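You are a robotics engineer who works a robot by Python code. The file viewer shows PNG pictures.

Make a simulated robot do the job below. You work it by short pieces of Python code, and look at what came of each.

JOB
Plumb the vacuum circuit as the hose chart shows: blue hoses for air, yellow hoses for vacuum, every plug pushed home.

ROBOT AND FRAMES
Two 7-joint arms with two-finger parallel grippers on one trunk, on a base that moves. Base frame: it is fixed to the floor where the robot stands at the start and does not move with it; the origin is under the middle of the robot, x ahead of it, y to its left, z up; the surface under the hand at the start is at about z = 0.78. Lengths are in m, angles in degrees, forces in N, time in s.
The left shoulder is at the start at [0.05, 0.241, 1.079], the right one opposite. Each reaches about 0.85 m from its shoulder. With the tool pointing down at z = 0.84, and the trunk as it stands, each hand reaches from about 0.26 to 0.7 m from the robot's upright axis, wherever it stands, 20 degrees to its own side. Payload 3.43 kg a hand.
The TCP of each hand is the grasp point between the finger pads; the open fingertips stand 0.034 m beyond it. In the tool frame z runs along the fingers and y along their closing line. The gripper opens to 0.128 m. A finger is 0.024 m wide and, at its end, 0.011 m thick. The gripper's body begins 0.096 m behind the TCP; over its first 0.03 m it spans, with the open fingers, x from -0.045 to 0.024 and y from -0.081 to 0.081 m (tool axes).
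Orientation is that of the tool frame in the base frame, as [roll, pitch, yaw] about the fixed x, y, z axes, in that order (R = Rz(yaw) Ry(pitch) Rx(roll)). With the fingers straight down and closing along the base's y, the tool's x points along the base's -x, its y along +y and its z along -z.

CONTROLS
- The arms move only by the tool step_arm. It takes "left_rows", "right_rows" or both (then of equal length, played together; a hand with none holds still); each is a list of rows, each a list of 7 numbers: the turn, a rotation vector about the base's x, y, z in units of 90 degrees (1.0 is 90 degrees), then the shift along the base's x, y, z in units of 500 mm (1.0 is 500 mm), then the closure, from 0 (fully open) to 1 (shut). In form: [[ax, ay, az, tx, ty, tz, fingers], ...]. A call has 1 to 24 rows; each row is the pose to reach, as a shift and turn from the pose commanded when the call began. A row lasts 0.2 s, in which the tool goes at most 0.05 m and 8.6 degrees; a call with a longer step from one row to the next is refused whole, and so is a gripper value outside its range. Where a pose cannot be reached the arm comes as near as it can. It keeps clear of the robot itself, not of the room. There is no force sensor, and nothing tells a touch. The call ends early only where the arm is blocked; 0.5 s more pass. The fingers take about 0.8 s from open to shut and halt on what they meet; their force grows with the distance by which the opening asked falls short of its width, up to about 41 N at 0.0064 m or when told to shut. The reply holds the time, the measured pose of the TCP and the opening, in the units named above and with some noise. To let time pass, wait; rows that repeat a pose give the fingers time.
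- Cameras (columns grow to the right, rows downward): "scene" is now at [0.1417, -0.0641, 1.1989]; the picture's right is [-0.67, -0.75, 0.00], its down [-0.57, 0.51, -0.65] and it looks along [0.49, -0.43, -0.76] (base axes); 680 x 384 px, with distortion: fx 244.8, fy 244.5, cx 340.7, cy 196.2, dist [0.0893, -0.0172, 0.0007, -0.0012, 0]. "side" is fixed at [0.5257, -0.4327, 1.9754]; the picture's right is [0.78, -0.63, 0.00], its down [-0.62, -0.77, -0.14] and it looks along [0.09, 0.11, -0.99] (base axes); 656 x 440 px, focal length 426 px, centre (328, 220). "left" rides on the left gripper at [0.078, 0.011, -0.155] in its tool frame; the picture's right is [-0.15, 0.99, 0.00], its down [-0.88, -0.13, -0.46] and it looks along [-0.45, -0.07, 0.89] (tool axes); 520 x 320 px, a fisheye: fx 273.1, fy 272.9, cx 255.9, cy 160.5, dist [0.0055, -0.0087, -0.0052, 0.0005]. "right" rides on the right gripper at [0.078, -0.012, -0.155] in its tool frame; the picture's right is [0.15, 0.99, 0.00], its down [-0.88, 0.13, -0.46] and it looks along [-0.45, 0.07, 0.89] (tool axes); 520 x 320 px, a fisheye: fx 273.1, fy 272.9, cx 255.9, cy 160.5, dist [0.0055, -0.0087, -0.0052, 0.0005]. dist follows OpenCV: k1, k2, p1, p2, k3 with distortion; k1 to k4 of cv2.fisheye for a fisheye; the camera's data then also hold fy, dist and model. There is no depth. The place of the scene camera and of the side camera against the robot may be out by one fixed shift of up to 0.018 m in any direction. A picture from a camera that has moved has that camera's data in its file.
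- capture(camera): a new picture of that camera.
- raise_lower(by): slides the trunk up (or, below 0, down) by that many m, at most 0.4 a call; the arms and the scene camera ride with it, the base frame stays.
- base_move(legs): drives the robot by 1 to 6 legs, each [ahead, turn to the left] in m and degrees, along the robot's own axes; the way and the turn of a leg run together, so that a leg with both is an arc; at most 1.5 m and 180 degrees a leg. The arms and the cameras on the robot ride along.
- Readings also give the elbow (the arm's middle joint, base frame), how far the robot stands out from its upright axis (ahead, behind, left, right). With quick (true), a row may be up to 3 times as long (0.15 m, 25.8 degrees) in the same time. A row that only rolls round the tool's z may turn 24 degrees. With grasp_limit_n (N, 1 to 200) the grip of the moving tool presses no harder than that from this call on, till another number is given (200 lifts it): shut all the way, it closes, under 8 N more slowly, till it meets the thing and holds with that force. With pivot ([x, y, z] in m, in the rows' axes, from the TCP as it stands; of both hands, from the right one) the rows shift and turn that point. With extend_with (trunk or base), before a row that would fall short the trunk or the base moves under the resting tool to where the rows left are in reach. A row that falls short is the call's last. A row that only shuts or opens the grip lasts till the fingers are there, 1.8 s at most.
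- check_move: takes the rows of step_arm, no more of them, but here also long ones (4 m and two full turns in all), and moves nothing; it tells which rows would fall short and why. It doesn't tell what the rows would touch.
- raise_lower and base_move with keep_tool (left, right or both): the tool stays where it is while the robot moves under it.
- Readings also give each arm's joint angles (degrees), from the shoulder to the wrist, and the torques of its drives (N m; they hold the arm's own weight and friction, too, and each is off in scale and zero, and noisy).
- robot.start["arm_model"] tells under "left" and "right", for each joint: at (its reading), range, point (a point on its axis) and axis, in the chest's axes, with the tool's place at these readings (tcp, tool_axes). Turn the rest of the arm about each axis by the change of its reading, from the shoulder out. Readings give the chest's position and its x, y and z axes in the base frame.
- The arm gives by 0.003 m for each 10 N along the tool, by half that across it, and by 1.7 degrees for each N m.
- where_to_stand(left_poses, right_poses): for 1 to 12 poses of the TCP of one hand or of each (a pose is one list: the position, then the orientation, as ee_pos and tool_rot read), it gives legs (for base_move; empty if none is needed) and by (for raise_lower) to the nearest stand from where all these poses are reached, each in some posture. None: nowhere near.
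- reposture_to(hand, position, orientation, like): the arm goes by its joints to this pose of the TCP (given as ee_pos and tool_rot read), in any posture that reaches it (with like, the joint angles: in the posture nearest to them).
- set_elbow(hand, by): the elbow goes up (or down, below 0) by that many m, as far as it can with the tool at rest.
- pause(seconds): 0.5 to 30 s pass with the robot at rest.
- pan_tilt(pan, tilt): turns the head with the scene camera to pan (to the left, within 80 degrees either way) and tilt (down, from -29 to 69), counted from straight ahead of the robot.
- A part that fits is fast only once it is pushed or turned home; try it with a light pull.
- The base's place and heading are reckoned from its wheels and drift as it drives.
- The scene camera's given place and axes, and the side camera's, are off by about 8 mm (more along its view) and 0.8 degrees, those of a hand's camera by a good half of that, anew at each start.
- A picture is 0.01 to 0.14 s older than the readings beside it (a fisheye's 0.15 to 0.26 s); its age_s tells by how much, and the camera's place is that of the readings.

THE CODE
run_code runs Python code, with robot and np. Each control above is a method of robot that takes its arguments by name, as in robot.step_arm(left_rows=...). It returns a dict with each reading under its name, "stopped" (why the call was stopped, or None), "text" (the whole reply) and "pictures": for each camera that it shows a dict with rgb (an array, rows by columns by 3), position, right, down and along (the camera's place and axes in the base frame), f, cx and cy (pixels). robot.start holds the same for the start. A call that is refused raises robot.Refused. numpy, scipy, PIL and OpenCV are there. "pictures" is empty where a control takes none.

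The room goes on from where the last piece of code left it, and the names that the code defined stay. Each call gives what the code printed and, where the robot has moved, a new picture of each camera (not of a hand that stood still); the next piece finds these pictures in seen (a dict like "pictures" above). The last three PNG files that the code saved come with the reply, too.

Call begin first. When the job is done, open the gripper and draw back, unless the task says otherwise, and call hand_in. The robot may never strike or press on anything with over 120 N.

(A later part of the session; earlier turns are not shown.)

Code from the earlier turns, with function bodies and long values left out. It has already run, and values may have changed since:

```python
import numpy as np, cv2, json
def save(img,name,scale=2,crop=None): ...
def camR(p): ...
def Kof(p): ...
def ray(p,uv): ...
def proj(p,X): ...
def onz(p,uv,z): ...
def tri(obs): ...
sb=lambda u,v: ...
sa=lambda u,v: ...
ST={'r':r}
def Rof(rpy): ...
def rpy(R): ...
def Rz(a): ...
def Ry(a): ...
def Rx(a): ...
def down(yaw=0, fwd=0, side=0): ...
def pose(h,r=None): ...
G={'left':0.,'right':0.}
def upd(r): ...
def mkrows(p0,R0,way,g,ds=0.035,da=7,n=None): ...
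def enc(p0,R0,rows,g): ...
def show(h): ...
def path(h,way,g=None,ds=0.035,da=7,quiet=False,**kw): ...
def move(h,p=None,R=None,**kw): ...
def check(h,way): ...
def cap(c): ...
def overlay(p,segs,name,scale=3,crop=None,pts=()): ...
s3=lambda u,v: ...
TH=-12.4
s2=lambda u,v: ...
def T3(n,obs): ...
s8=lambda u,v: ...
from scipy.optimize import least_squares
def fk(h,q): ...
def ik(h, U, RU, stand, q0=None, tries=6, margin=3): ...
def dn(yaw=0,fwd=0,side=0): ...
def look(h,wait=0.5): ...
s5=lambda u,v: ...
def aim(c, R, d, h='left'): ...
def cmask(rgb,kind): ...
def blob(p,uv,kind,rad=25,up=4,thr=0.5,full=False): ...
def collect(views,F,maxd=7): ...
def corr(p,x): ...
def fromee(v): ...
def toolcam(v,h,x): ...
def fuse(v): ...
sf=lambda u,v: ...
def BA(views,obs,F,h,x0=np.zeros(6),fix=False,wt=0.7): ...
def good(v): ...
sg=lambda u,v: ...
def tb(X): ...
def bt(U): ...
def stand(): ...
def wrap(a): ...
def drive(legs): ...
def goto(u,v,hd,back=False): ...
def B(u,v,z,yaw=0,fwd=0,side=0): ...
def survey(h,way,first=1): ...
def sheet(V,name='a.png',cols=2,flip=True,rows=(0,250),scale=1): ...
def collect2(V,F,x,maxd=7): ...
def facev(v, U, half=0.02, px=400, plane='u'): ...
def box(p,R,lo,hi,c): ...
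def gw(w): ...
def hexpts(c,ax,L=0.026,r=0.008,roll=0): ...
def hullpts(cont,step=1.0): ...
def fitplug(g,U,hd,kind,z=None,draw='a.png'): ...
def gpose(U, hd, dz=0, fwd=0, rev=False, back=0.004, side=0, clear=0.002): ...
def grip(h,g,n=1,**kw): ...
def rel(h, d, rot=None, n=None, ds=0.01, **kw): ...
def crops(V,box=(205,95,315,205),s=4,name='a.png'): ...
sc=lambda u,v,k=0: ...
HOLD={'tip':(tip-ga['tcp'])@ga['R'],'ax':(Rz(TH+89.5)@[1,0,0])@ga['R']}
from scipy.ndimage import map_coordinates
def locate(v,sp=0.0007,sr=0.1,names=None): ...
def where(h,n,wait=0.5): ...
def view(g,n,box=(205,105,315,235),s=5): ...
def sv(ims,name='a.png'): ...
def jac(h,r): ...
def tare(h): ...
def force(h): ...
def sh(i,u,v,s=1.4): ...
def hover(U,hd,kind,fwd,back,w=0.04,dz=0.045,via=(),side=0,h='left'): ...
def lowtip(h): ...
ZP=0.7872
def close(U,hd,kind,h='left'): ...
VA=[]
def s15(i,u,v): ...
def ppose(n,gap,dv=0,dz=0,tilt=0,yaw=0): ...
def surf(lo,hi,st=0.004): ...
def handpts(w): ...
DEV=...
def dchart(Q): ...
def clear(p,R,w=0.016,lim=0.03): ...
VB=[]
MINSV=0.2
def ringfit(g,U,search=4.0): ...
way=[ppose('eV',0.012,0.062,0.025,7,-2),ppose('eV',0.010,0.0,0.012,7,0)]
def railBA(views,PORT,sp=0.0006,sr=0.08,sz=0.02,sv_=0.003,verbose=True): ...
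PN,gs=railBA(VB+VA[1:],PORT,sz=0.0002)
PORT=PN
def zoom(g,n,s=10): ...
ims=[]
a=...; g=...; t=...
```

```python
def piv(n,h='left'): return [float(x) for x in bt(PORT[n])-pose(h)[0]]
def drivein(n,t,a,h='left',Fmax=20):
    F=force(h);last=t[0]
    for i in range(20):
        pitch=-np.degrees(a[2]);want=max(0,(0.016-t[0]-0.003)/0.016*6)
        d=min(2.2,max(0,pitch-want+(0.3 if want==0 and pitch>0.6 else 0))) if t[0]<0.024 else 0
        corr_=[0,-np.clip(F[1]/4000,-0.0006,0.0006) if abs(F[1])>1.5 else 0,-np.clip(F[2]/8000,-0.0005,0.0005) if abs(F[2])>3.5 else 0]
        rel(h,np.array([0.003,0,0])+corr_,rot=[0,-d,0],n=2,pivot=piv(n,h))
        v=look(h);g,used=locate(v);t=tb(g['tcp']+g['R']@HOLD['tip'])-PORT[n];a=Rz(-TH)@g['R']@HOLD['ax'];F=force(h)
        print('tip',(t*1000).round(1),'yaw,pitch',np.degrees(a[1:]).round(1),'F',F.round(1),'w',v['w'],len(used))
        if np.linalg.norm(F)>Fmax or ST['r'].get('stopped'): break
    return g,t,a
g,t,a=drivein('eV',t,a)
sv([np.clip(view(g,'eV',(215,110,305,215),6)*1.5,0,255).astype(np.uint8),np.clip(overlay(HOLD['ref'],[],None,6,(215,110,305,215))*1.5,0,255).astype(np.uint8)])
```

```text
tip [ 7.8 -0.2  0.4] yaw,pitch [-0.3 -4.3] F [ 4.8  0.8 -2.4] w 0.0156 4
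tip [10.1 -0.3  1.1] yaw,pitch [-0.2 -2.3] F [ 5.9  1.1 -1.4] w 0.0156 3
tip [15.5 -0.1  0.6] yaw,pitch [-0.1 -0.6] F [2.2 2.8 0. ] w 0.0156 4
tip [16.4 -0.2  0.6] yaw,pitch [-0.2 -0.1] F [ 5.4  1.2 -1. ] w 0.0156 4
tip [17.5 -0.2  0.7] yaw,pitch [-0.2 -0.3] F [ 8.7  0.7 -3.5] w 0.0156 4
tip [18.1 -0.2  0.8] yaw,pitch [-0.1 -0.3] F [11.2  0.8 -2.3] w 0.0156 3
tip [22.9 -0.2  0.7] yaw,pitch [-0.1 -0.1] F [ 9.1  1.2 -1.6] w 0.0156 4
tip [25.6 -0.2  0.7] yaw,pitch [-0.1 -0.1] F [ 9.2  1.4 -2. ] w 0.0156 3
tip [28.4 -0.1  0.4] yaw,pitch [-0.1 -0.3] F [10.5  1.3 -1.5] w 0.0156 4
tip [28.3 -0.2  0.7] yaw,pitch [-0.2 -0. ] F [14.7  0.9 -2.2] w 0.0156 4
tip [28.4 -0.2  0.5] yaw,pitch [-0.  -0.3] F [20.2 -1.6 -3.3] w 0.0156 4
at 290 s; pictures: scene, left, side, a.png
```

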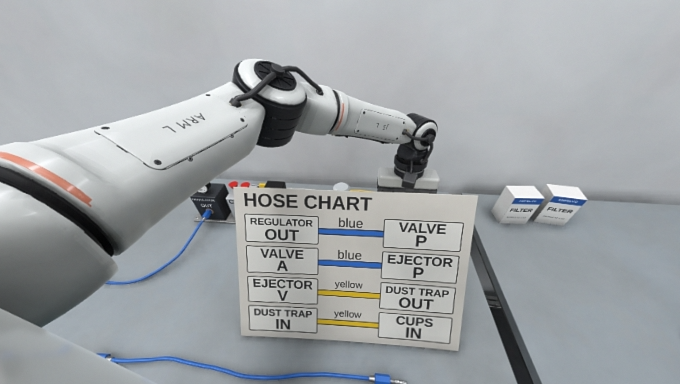

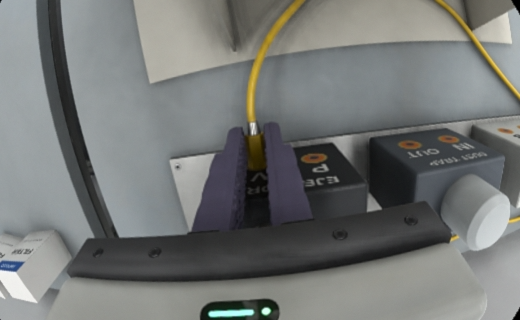

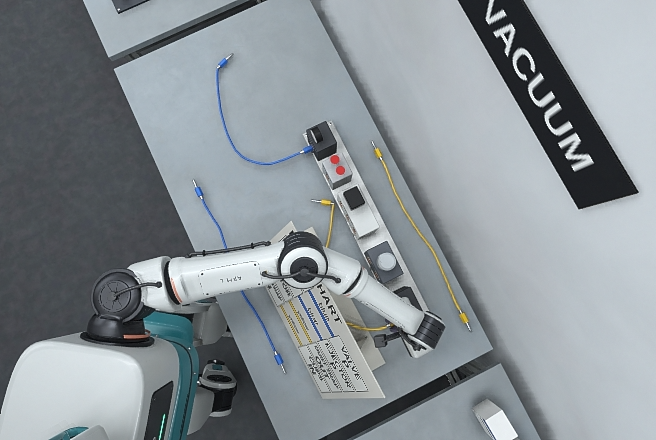

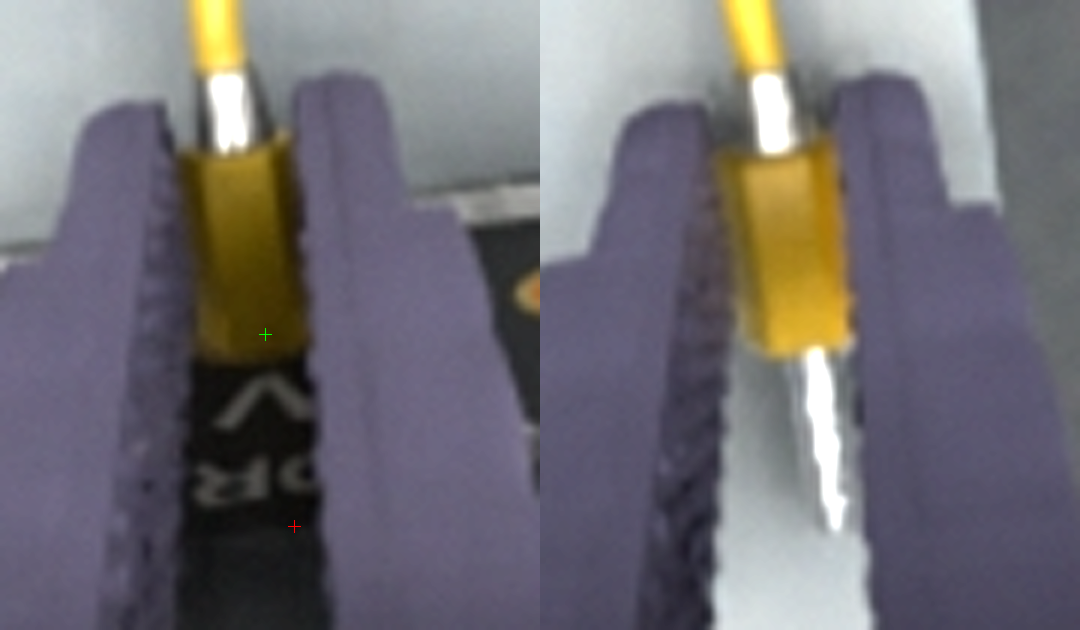

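```python
def pulltest(n,t,h='left'):
    d0=t[0]
    for i in range(8):
        F=force(h);step=-0.006 if F[0]>5 else -0.003
        rel(h,[step,0,0],ds=0.002);F=force(h)
        if F[0]<-5: break
    g,t,a=where(h,n);print('pull F',force(h).round(1),'moved mm',round((t[0]-d0)*1000,1))
    for i in range(3):
        rel(h,[0.002,0,0]);F=force(h)
        if F[0]>0: break
    print('rest F',F.round(1));return abs(t[0]-d0)<0.001
def release(h='left',w=0.030,up=0.07):
    grip(h,gw(w));rel(h,[-0.003,0,0.022],ds=0.006);rel(h,[-0.002,0,up-0.022]);show(h)
if pulltest('eV',t):
    release()
    V10=survey('left',[B(0.70,-0.49,0.98,0,-3),B(0.69,-0.44,1.11,0,0),B(0.66,-0.2,1.12,20,0),B(0.66,-0.10,1.10,60,0)],first=0)
    if V10: sheet(V10,scale=1.3,flip=False)
```

```text
tip-port mm [28.1 -0.1  1. ] by readings [28.2 -0.8  0.7] axis yaw,pitch [0.2 1.3] w 0.0156 ['vB', 'dI', 'dO', 'eP']
pull F [-7.8  4.   2.9] moved mm -0.2
rest F [0.7 3.4 1.3]
left [0.5832, -0.6269, 0.9226] [-179.8, -6.1, 167.7] w 0.0305 q [97.3, 28.3, -116.7, 62.0, -67.0, 75.5, -117.1] elb [0.5219, -0.3525, 1.2382] chest z 1.213
every row is in reach
left [0.6263, -0.2341, 1.1014] [-179.8, 0.2, -132.2] w 0.0305 q [131.7, 96.8, -106.5, 104.7, -88.2, 115.2, -75.9] elb [0.4614, -0.022, 1.2084] chest z 1.2241
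at 305 s; pictures: scene, left, side, a.png
```

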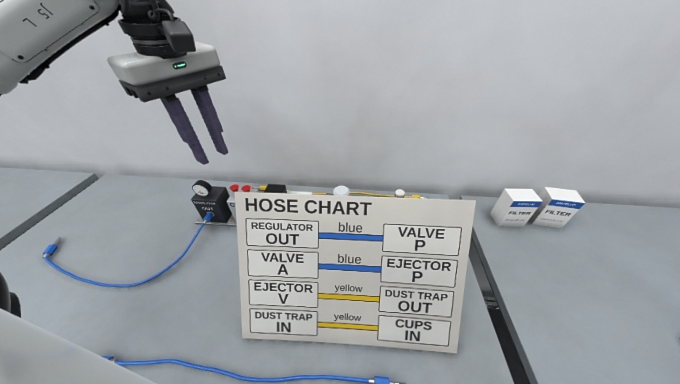

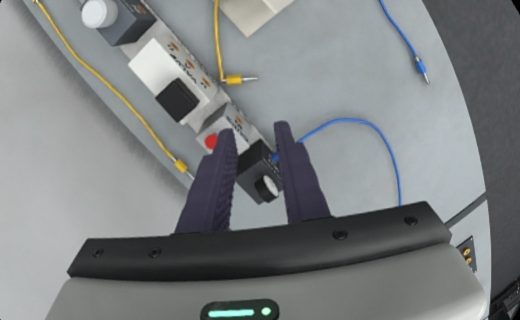

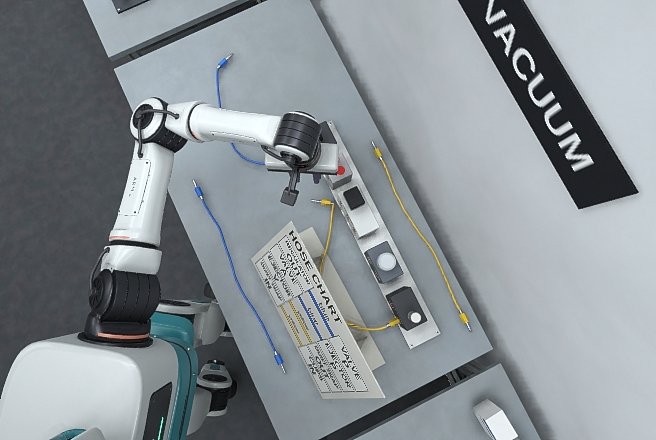

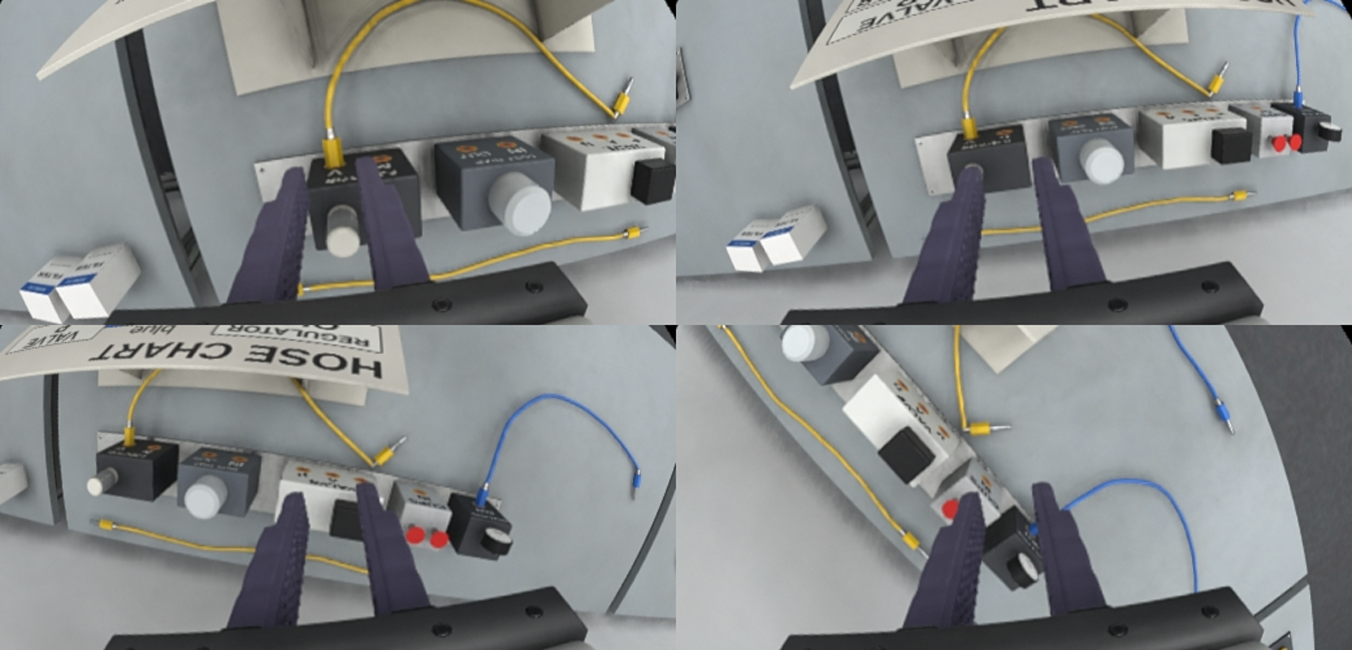

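```python
g=locate(V10[3])[0];U=tb(onz(g,(234,79),ZP));T=tb(onz(g,(256,78),ZP));hd=np.degrees(np.arctan2(*(T-U)[[1,0]]));print(U,hd)
U,hd=fitplug(g,U,hd,'yellow',draw=None)
for dz in (0.045,0): print(clear(*gpose(U,hd,dz,-7,back=0.010,clear=0.001),w=0.036))
U,hd=hover(U,hd,'yellow',-7,0.010,w=0.036,via=[B(0.67,-0.08,1.02,100,-3),gpose(U,hd,0.13,-7,back=0.010)])
```

```text
[ 0.6925 -0.1198  0.7872] 143.8233397026998
plug [ 0.694  -0.12    0.7872] heading 143.5 rms 0.23 grow 0.03
{'fing-cups': 10.7, 'fing-cupsT': 16.5, 'fing-valve': 10.1, 'fing-sol': 25.1}
{'body-cups': 28.9, 'body-cupsT': 1.2, 'body-sol': 25.3, 'fing-cups': 8.7, 'fing-cupsT': 18.0, 'fing-valve': 10.1, 'fing-sol': 29.4}
every row is in reach
left [0.6579, -0.266, 0.8614] [179.8, -7.4, -48.8] w 0.0365 q [105.8, 93.2, -129.0, 100.1, -96.0, 60.0, 7.0] elb [0.463, -0.0257, 1.2099] chest z 1.2258
plug [ 0.6925 -0.1189  0.7872] heading 144.7 rms 0.56 grow 0.31
at 310 s; pictures: scene, left, side, a.png
```

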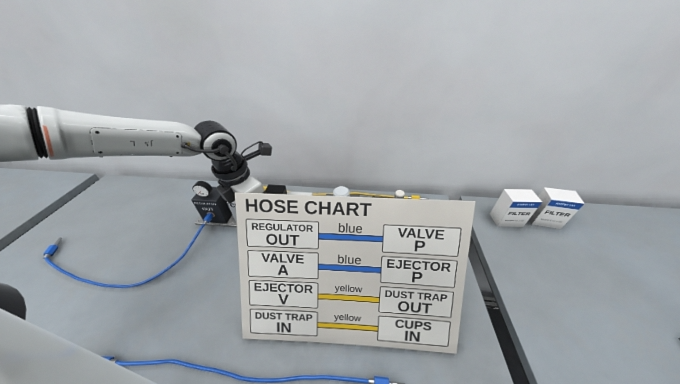

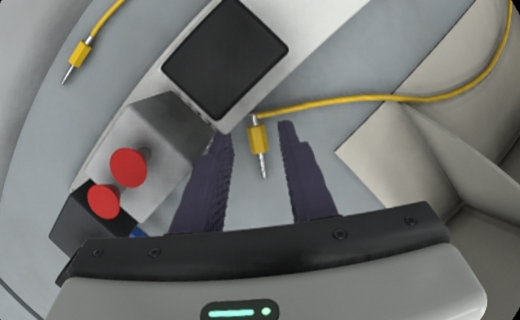

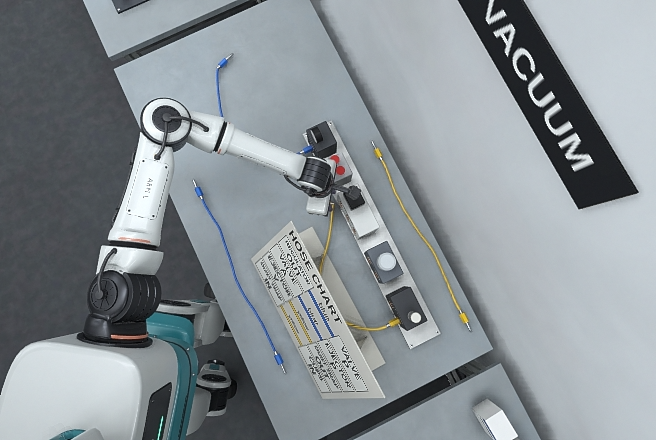

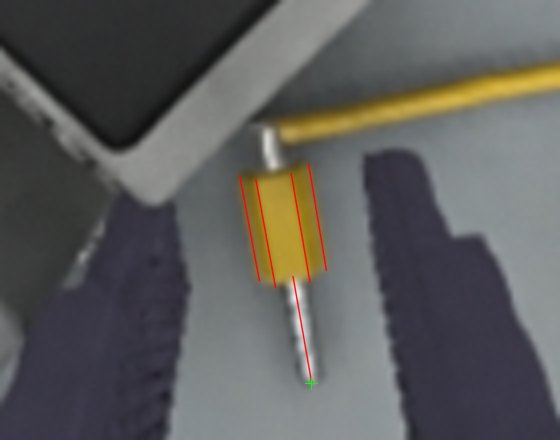

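```python
vh=look('left');gh=good(vh)
c1=T3('cup R',[(gh,(128,167)),(good(V10[3]),(212,141)),(good(V10[2]),(319.5,161.5))])
c2=T3('cup L',[(gh,(105,202)),(good(V10[2]),(337.5,165))])
print('cup radius',np.linalg.norm(onz(gh,(128,147),c1[2])-c1))
T3('valve top front left',[(gh,(227,134)),(good(V10[2]),(291.5,136))])
print('plate edge',[tb(onz(good(V10[1]),q,0.784)).round(4) for q in [(185,102),(330,86)]],tb(onz(gh,(330,48),0.784)))
DEV['cupsT']=((tb(c1)[0]-0.011,tb(c1)[1]-0.011,0.88),(tb(c1)[0]+0.011,tb(c2)[1]+0.011,max(c1[2],c2[2])+0.001))
for fwd,back in [(-7,0.008),(-5,0.007)]:
    p,R=gpose(U,hd,0,fwd,back=back,clear=0.001);print(clear(p,R,w=0.03));Q=tb(p+handpts(0.03)['fing']@R.T);print('max u of tips',Q[Q[:,2]<0.79][:,0].max())
```

```text
cup R [ 0.7531 -0.0822  0.9059] [array([-0.5,  0.1]), array([ 0.1, -0.1]), array([-0.1, -0. ])]
cup L [ 0.7522 -0.0517  0.907 ] [array([-1.4,  0.1]), array([-0.2, -0.5])]
cup radius 0.01155733693209849
valve top front left [ 0.725  -0.1323  0.8937] [array([ 2.4, -2. ]), array([1. , 0.4])]
plate edge [array([ 0.7136, -0.5737,  0.784 ]), array([ 0.7238, -0.3029,  0.784 ])] [ 0.7064 -0.2252  0.784 ]
{'body-cups': 29.5, 'body-cupsT': 6.1, 'body-sol': 29.1, 'fing-cups': 11.0, 'fing-cupsT': 24.5, 'fing-valve': 13.2}
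max u of tips 0.7242405452972974
{'body-cups': 29.4, 'body-cupsT': 5.1, 'body-sol': 25.6, 'fing-cups': 11.0, 'fing-cupsT': 23.3, 'fing-valve': 14.3}
max u of tips 0.7233589405573797
at 311 s; pictures: scene, side
```

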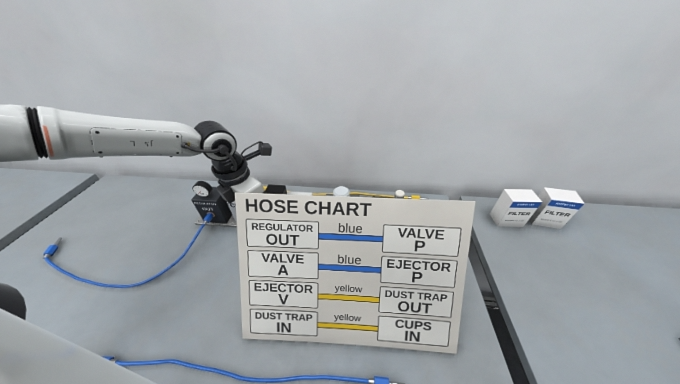

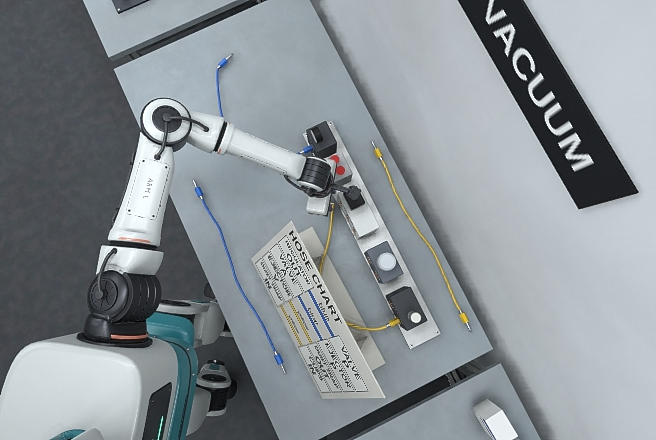

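```python
p,R=gpose(U,hd,0,-10,back=-0.009,clear=0.0015);print(clear(p,R,w=0.028));Q=tb(p+handpts(0.028)['fing']@R.T);print('max u of tips',Q[Q[:,2]<0.79][:,0].max())
move('left',*gpose(U,hd,0.03,-10,back=-0.009,clear=0.0015),g=gw(0.028),ds=0.008,quiet=True);tare('left')
move('left',p,R,ds=0.005);print(force('left').round(1))
v0=look('left');fitplug(good(v0),U,hd,'yellow',draw=None)
grip('left',1.0,grasp_limit_n=20);v1=look('left');print(v1['w'])
crops([v0,v1],(195,70,325,200))
```

```text
{'body-cupsT': 18.2, 'fing-cups': 18.7}
max u of tips 0.7097461020872788
left [0.6456, -0.2494, 0.8149] [180.0, -10.1, -47.7] w 0.0284 q [97.6, 94.1, -131.3, 100.7, -99.8, 47.0, 9.8] elb [0.4559, -0.0219, 1.2137] chest z 1.2284
[-0.8  0.3  0.3]
plug [ 0.693  -0.1199  0.7872] heading 144.8 rms 0.47 grow 0.48
0.0159
at 316 s; pictures: scene, left, side, a.png
```

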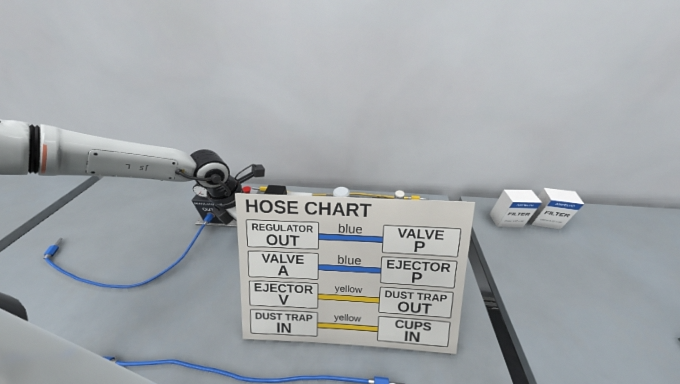

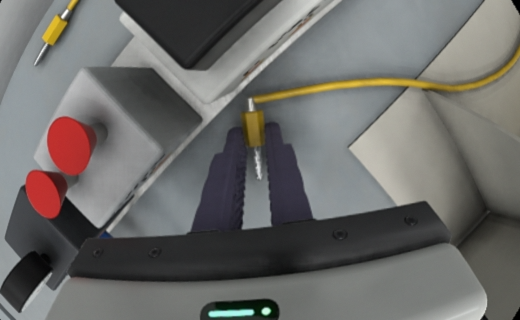

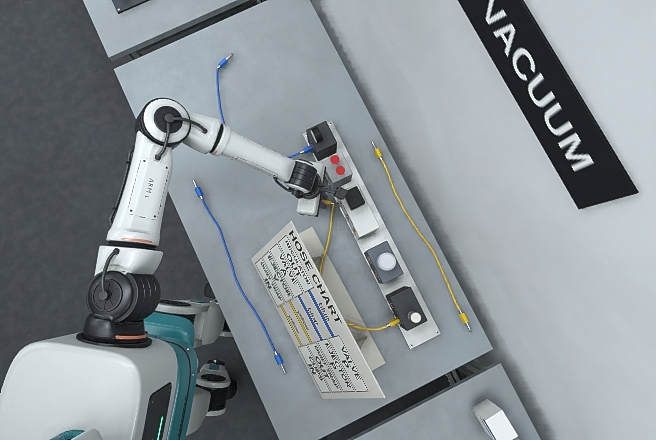

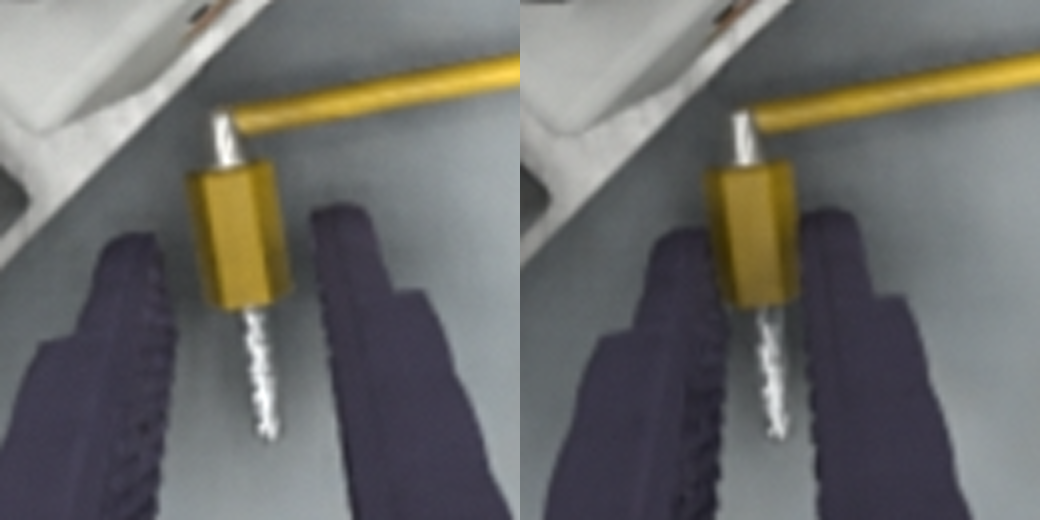

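```python
U1=np.array([0.655,-0.085,ZP]);hd1=92
way=[gpose(U,hd,0.004,-10,back=-0.009,clear=0.0015),gpose([0.665,-0.095,ZP],130,0.004,-10,back=-0.009,clear=0.0015),gpose(U1,hd1,0.004,-10,back=-0.009,clear=0.0015),gpose(U1,hd1,0.0005,-10,back=-0.009,clear=0.0015)]
for w in way: print(clear(*w))
path('left',way,ds=0.006,da=4);v1=look('left')
grip('left',gw(0.038),grasp_limit_n=200);rel('left',[0,0,0.02],ds=0.007)
g=good(look('left',1.5));U,hd=fitplug(g,U1,hd1,'yellow')
```

```text
{'body-cupsT': 20.2, 'fing-cups': 23.0}
{}
{'body-reg': 27.2, 'body-gauge': 19.3, 'body-cupsT': 21.5}
{'body-reg': 23.9, 'body-gauge': 18.9, 'body-cups': 27.9, 'body-cupsT': 20.7}
left [0.6255, -0.2064, 0.8181] [-179.9, -10.2, -100.2] w 0.0158 q [93.6, 99.7, -126.3, 95.7, -83.9, 52.1, -61.5] elb [0.4399, -0.003, 1.2148] chest z 1.2283
plug [ 0.6618 -0.088   0.7872] heading 82.6 rms 0.32 grow -0.01
at 324 s; pictures: scene, left, side, a.png
```

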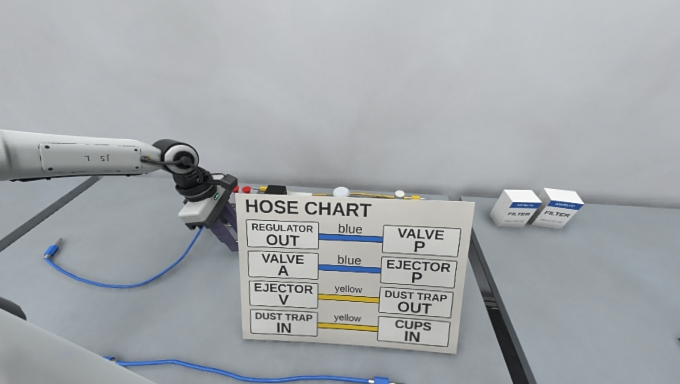

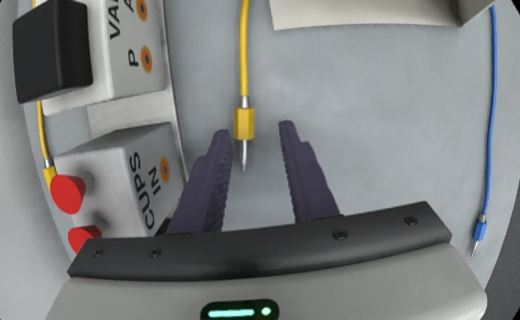

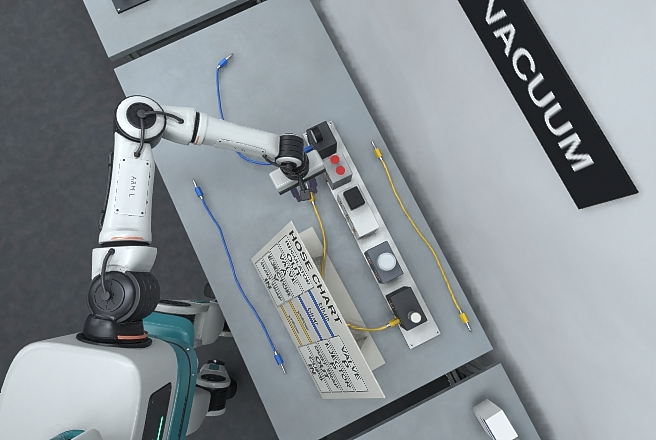

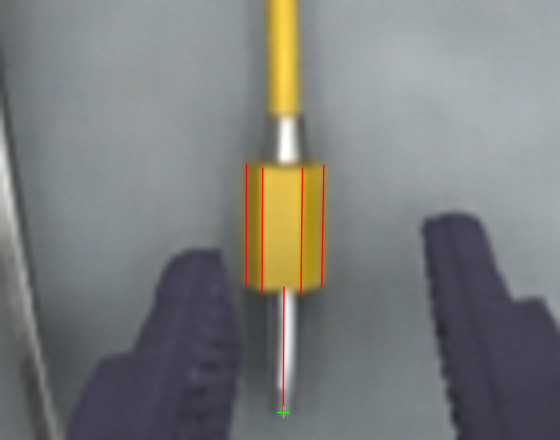

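```python
def descend(U,hd,kind,fwd,back,w=None,h='left'):
    p,R=gpose(U,hd,0,fwd,back=back,clear=0.001);print(clear(p,R,w=w or 0.036))
    move(h,*gpose(U,hd,0.018,fwd,back=back,clear=0.001),ds=0.01,da=3,quiet=True,**({'g':gw(w)} if w else {}))
    U,hd=fitplug(good(look(h)),U,hd,kind,draw=None)
    move(h,*gpose(U,hd,0.003,fwd,back=back,clear=0.001),ds=0.005,da=2,quiet=True);tare(h)
    for i in range(5):
        z=lowtip(h);F=force(h)
        if z<0.7818 or F[2]<-4: break
        rel(h,[0,0,-max(0.0007,z-0.7815)])
    print('low tip',round(z,4),'F',F.round(1));return U,hd
U,hd=descend(U,hd,'yellow',-7,0.009)
close(U,hd,'yellow')
```

```text
{'body-cups': 24.2, 'body-cupsT': 6.3, 'body-sol': 24.3}
plug [ 0.6618 -0.0874  0.7872] heading 83.0 rms 0.58 grow 0.31
low tip 0.781 F [-0.6  0.5  1.3]
plug [ 0.6618 -0.0864  0.7872] heading 82.8 rms 0.56 grow 0.47
centre in tool mm [-8.4 -0.3 27.7] axis [-0.992  0.    -0.122] low tip 0.781
left [0.6281, -0.2291, 0.845] [179.6, -7.0, -109.7] w 0.0153 q [93.0, 97.2, -119.8, 98.3, -87.4, 60.5, -63.5] elb [0.4491, -0.0122, 1.2146] chest z 1.2249
at 331 s; pictures: scene, left, side, a.png
```

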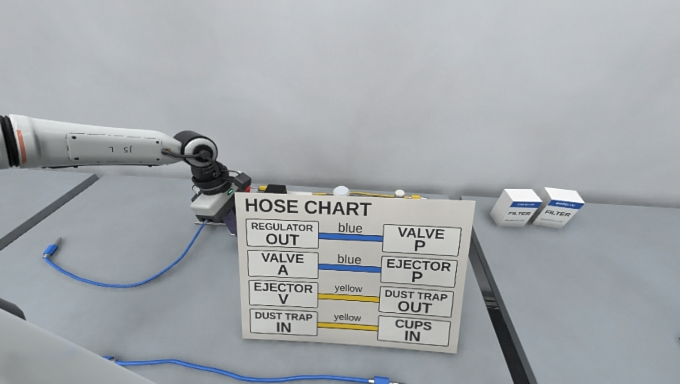

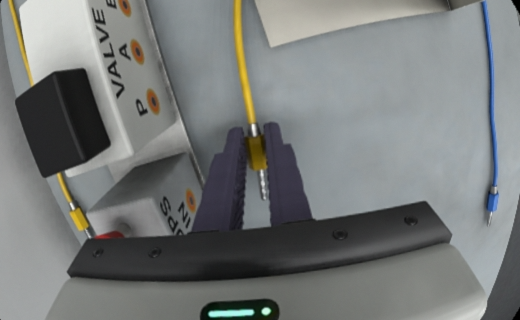

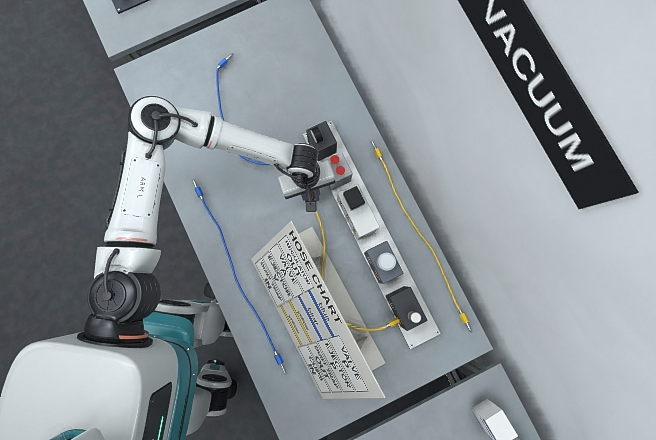

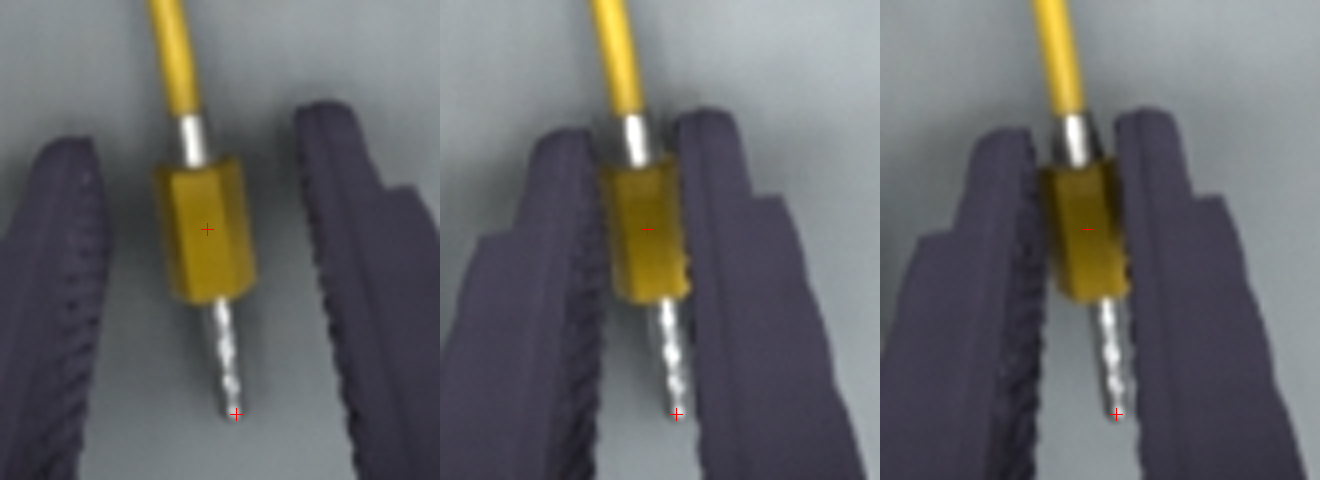

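```python
def pathclear(way,h='left',lim=0.015):
    p0,R0=pose(h);best={}
    for p,R in mkrows(p0,R0,way,0,0.02,8):
        for k,x in clear(p,R,w=0.128*(1-G[h]) if G[h]<1 else 0.016,lim=lim).items(): best[k]=min(best.get(k,99),x)
    print('least clearance mm',best);return min(best.values()) if best else 99
def go(way,h='left',minc=6,**kw):
    c=pathclear(way,h);r=check(h,way)
    if c>=minc and 'every row' in r['text']: path(h,way,**kw);return True
    print('NOT MOVED');return False
if go([B(0.665,-0.12,0.90,83,-7),B(0.675,-0.18,0.97,70,-7),B(0.69,-0.27,0.98,40,-7),B(0.69,-0.34,0.97,10,-10)],ds=0.012,da=4): vb=look('left',1.0)
```

```text
least clearance mm {}
every row is in reach
left [0.6019, -0.4751, 0.9711] [-179.7, -10.1, 177.8] w 0.0153 q [93.7, 58.6, -99.9, 86.0, -78.0, 86.3, -108.6] elb [0.544, -0.1947, 1.2386] chest z 1.2289
at 339 s; pictures: scene, left, side
```

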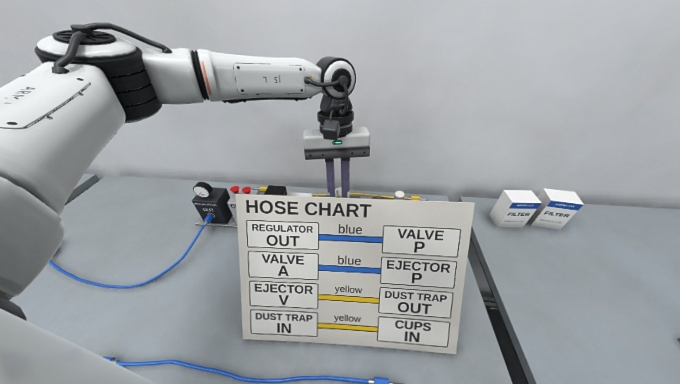

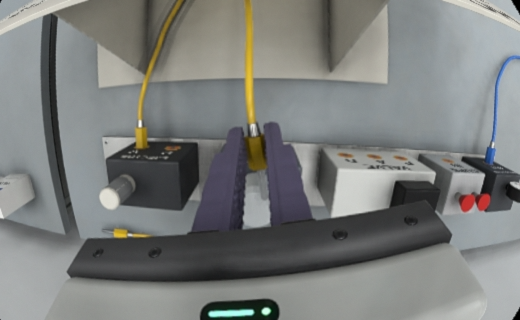

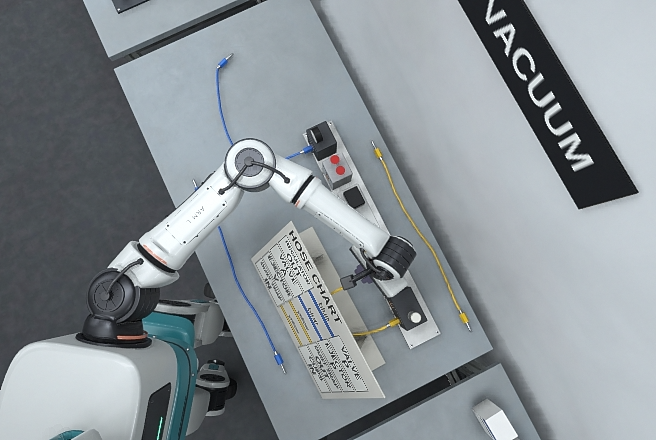

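```python
def approach(n,tilt=6,via=True):
    way=([ppose(n,0.012,0,0.07,tilt+1)] if via else [])+[ppose(n,0.009,0,0.02,tilt+1),ppose(n,0.006,0,0.0005,tilt)]
    if not go(way,ds=0.008,da=3,quiet=True): return None,None,None
    g,t,a=where('left',n)
    rel('left',np.array([-0.003,0,0.0006])-t,ds=0.003)
    g,t,a=where('left',n);tare('left');sv([zoom(g,n)]);return g,t,a
g,t,a=approach('dO')
```

```text
least clearance mm {}
every row is in reach
tip-port mm [-4.6 -1.4  0.3] by readings [-5.5 -0.6  0.7] axis yaw,pitch [-0.1 -5.9] w 0.0153 ['vP', 'vA', 'vB', 'dI', 'eP']
tip-port mm [-2.7 -0.3 -0. ] by readings [-3.8 -0.2  0.4] axis yaw,pitch [-0.  -5.9] w 0.0153 ['vP', 'vA', 'dI', 'eP']
at 344 s; pictures: scene, left, side, a.png
```

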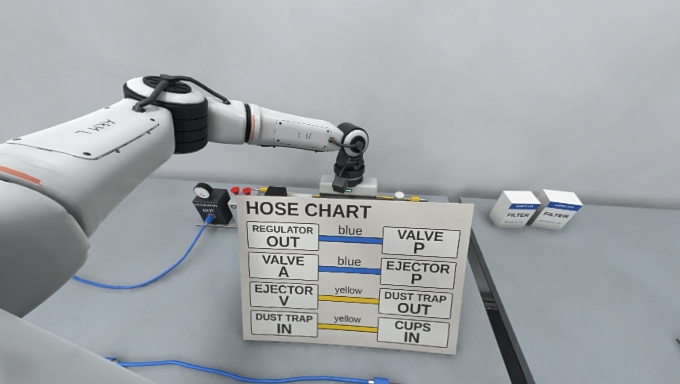

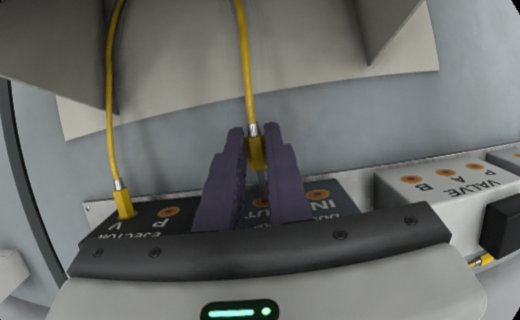

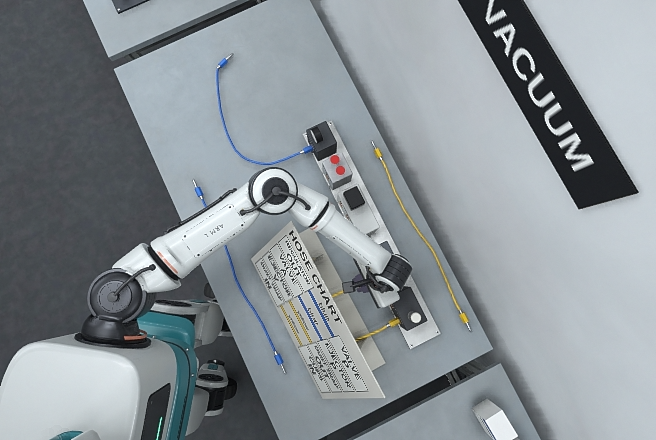

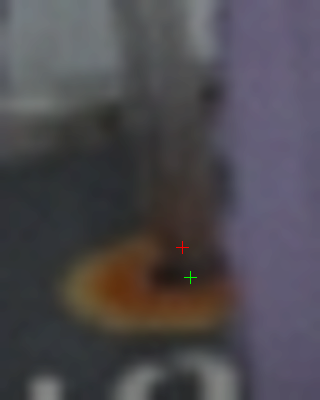

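```python
def enter(n):
    ims=[]
    for i in range(6):
        rel('left',[0.002,0,0]);v=look('left');g,used=locate(v);t=tb(g['tcp']+g['R']@HOLD['tip'])-PORT[n];a=Rz(-TH)@g['R']@HOLD['ax'];F=force('left')
        print('tip',(t*1000).round(1),'F',F.round(1),len(used));ims.append(zoom(g,n,6))
        if F[0]>4.5 or t[0]>0.004: break
    sv(ims,'b.png');return t[0]>0.0035,g,t,a
def homepic(g,n): sv([np.clip(view(g,n,(215,110,305,215),4)*1.5,0,255).astype(np.uint8),np.clip(overlay(HOLD['ref'],[],None,4,(215,110,305,215))*1.5,0,255).astype(np.uint8)])
rel('left',[0,0.0002,0.0004])
ok,g,t,a=enter('dO')
if ok:
    g,t,a=drivein('dO',t,a);homepic(g,'dO')
```

```text
tip [-0.4  0.1  0.4] F [-0.1  0.1 -0. ] 5
tip [2.  0.  0.9] F [0.1 1.1 0.7] 5
tip [3.8 0.1 0.7] F [0.4 1.3 0.6] 5
tip [ 5.9 -0.   0.6] F [0.7 0.9 0.3] 5
tip [ 7.2 -0.2  1. ] yaw,pitch [-0.3 -4. ] F [ 4.   0.4 -0.7] w 0.0153 5
tip [ 9.3 -0.1  1. ] yaw,pitch [-0.5 -2.2] F [ 4.7  0.2 -0.9] w 0.0153 5
tip [12.3 -0.1  1.1] yaw,pitch [-0.3 -1.5] F [3.9 0.5 0.9] w 0.0153 5
tip [15.5 -0.1  1.1] yaw,pitch [-0.5 -0.3] F [4.7 0.6 0.5] w 0.0153 5
tip [16.7 -0.1  1.1] yaw,pitch [-0.3 -0.3] F [ 7.8  0.7 -0.9] w 0.0153 5
tip [17.8 -0.1  1. ] yaw,pitch [-0.5 -0.2] F [11.1  0.6 -1.5] w 0.0153 5
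tip [21.9 -0.   1. ] yaw,pitch [-0.4  0.3] F [ 8.6 -0.  -0.9] w 0.0153 5
tip [24.7 -0.1  1. ] yaw,pitch [-0.4  0.3] F [ 9.   0.5 -1. ] w 0.0153 5
tip [26.7 -0.1  1.1] yaw,pitch [-0.5  0.3] F [ 9.   0.6 -0.8] w 0.0153 5
tip [27.9 -0.1  1.1] yaw,pitch [-0.4 -0.1] F [12.2 -0.2 -0.5] w 0.0153 5
tip [27.9 -0.2  1. ] yaw,pitch [-0.4 -0.4] F [17.2  0.9 -2.3] w 0.0153 5
tip [27.9 -0.1  0.8] yaw,pitch [-0.4 -0.8] F [22.3 -0.9 -3. ] w 0.0153 5
at 363 s; pictures: scene, left, side, b.png, a.png
```

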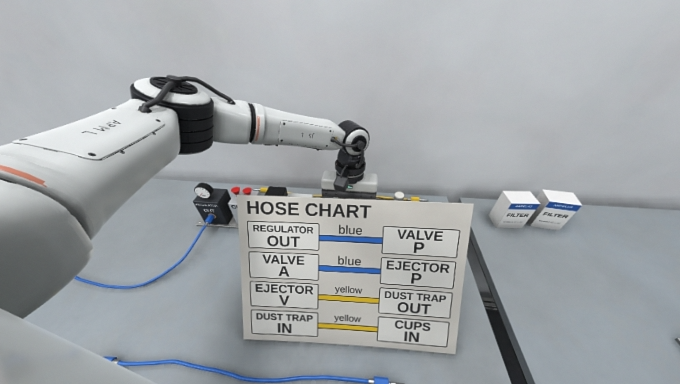

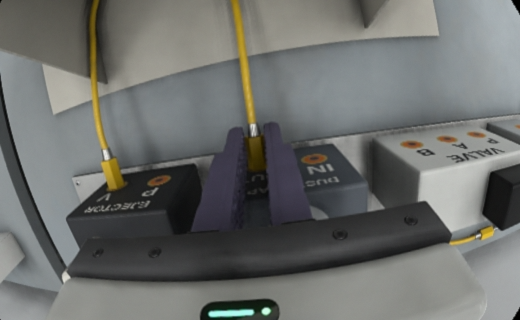

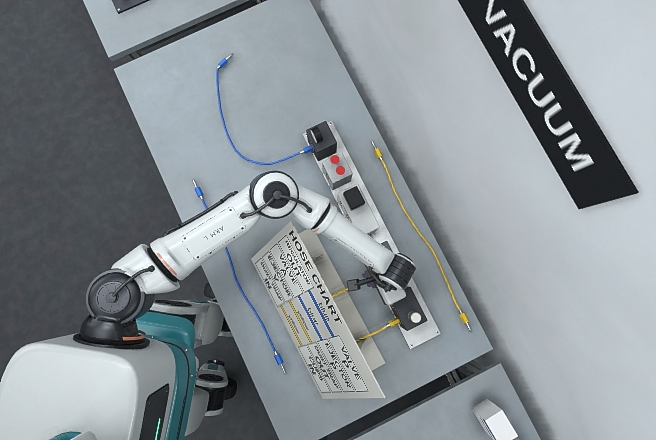

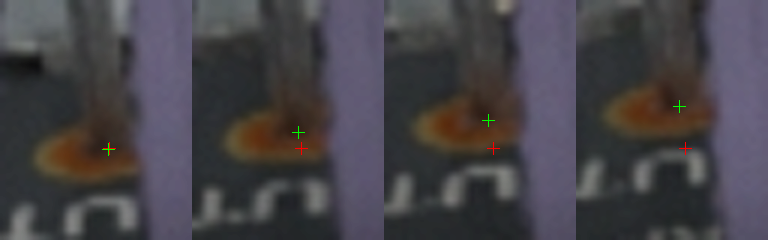

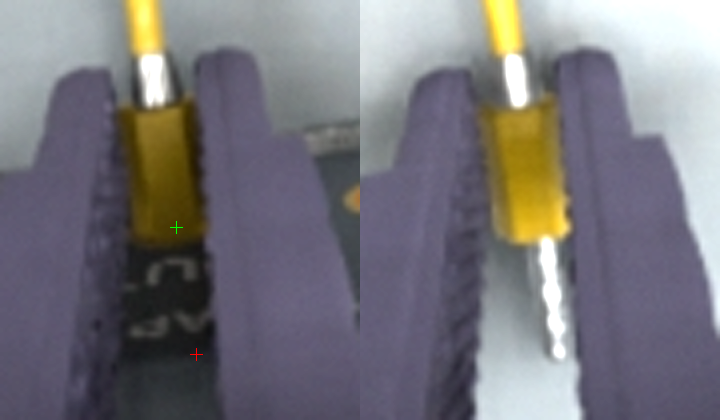

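```python
if pulltest('dO',t):
    release()
    V11=survey('left',[B(0.69,-0.40,0.97,0,-8),B(0.69,-0.36,1.13,0,0)],first=0)
    sheet(V11[:1],cols=1,scale=2,flip=False)
    move('left',*B(0.56,-0.25,1.18,20,0),quiet=True)
    drive([[-0.02,0],[0,46]]);robot.pan_tilt(pan=10,tilt=50);show('left')
```

```text
tip-port mm [27.7  0.   1.3] by readings [27.1  0.8  1.2] axis yaw,pitch [-0.3  1.4] w 0.0153 ['vP', 'vA', 'vB', 'dI', 'eP']
pull F [-6.7  3.6  2. ] moved mm -0.2
rest F [ 2.9  2.7 -0.5]
left [0.6121, -0.4984, 0.923] [-179.8, -5.7, 167.2] w 0.0304 q [89.6, 53.5, -102.4, 82.8, -83.3, 79.8, -117.4] elb [0.5451, -0.2257, 1.2254] chest z 1.2294
every row is in reach
left [0.5972, -0.4969, 1.1296] [180.0, 0.2, 167.7] w 0.0304 q [110.7, 54.3, -94.7, 88.6, -78.3, 102.3, -110.0] elb [0.54, -0.2127, 1.2961] chest z 1.2289
stand [ 0.0829 -0.3455 11.6   ] [0.383, 0.28, 0.601, 0.611]
left [0.3352, -0.0059, 1.1789] [180.0, 0.0, -125.9] w 0.0304 q [123.1, 76.5, -87.8, 119.4, -64.6, 115.3, -76.2] elb [0.1507, 0.1873, 1.2806] chest z 1.2268
at 380 s; pictures: scene, right, left, side, a.png
```

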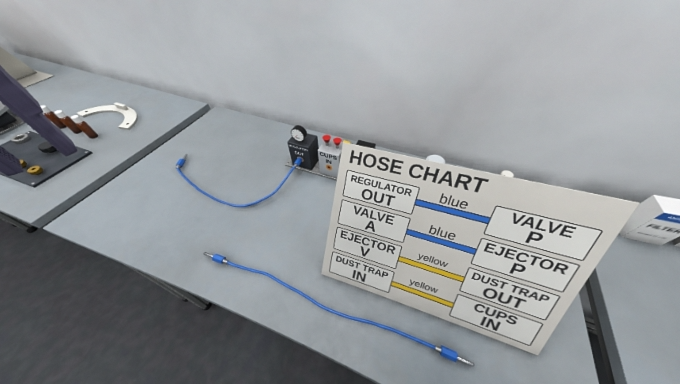

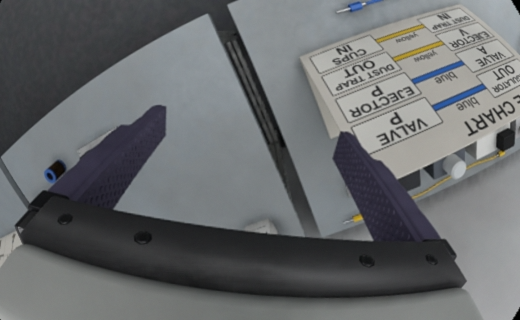

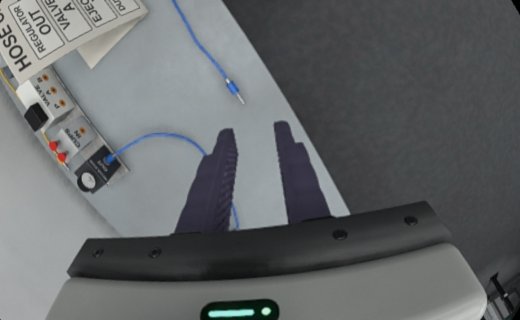

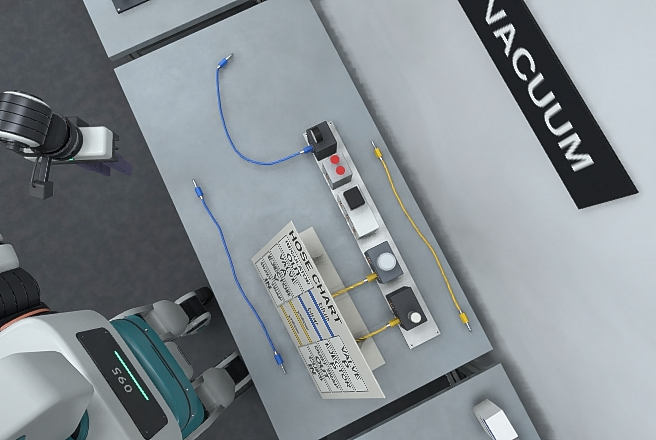

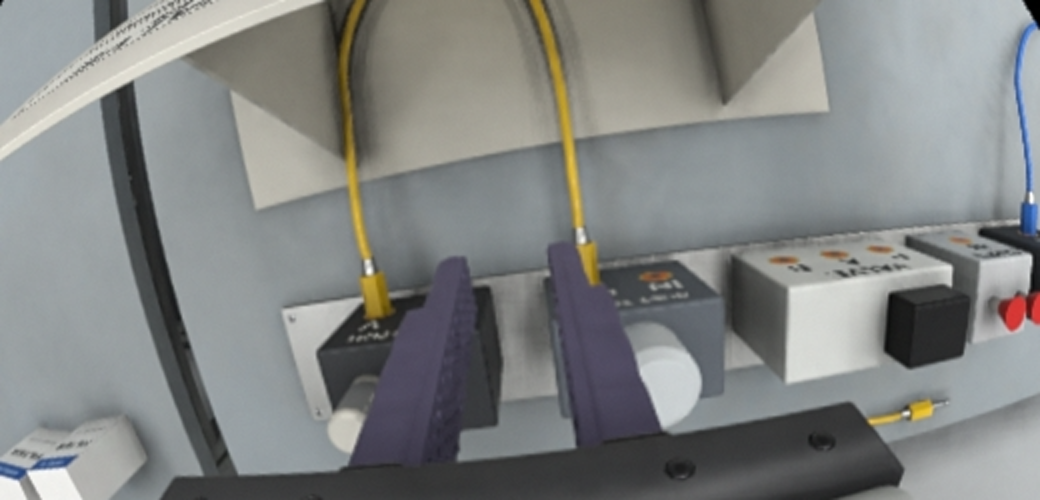

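```python
U,hd=hover((0.385,0.066,ZP),90,'blue',-7,0.010,via=[B(0.38,0.06,1.0,90,-3)])
if U is not None:
    U,hd=descend(U,hd,'blue',-7,0.009,w=0.04)
    close(U,hd,'blue')
```

```text
every row is in reach
left [0.3888, -0.0213, 0.8613] [-179.8, -7.0, -102.4] w 0.0405 q [88.1, 72.9, -113.3, 112.5, -94.0, 63.6, -62.4] elb [0.1796, 0.1777, 1.2159] chest z 1.226
plug [0.3836 0.0648 0.7872] heading 91.0 rms 0.52 grow -0.25
{}
plug [0.3837 0.0654 0.7872] heading 90.4 rms 0.6 grow -0.19
low tip 0.78 F [-0.1 -0.1  0.5]
plug [0.3828 0.0654 0.7872] heading 91.2 rms 0.67 grow -0.09
centre in tool mm [-7.6  1.5 27.1] axis [-0.993  0.011 -0.122] low tip 0.78
left [0.3913, -0.0207, 0.8446] [180.0, -6.5, -101.9] w 0.0154 q [85.1, 71.5, -112.7, 111.0, -95.7, 62.0, -61.3] elb [0.1875, 0.178, 1.2089] chest z 1.226
at 392 s; pictures: scene, left, side, a.png
```

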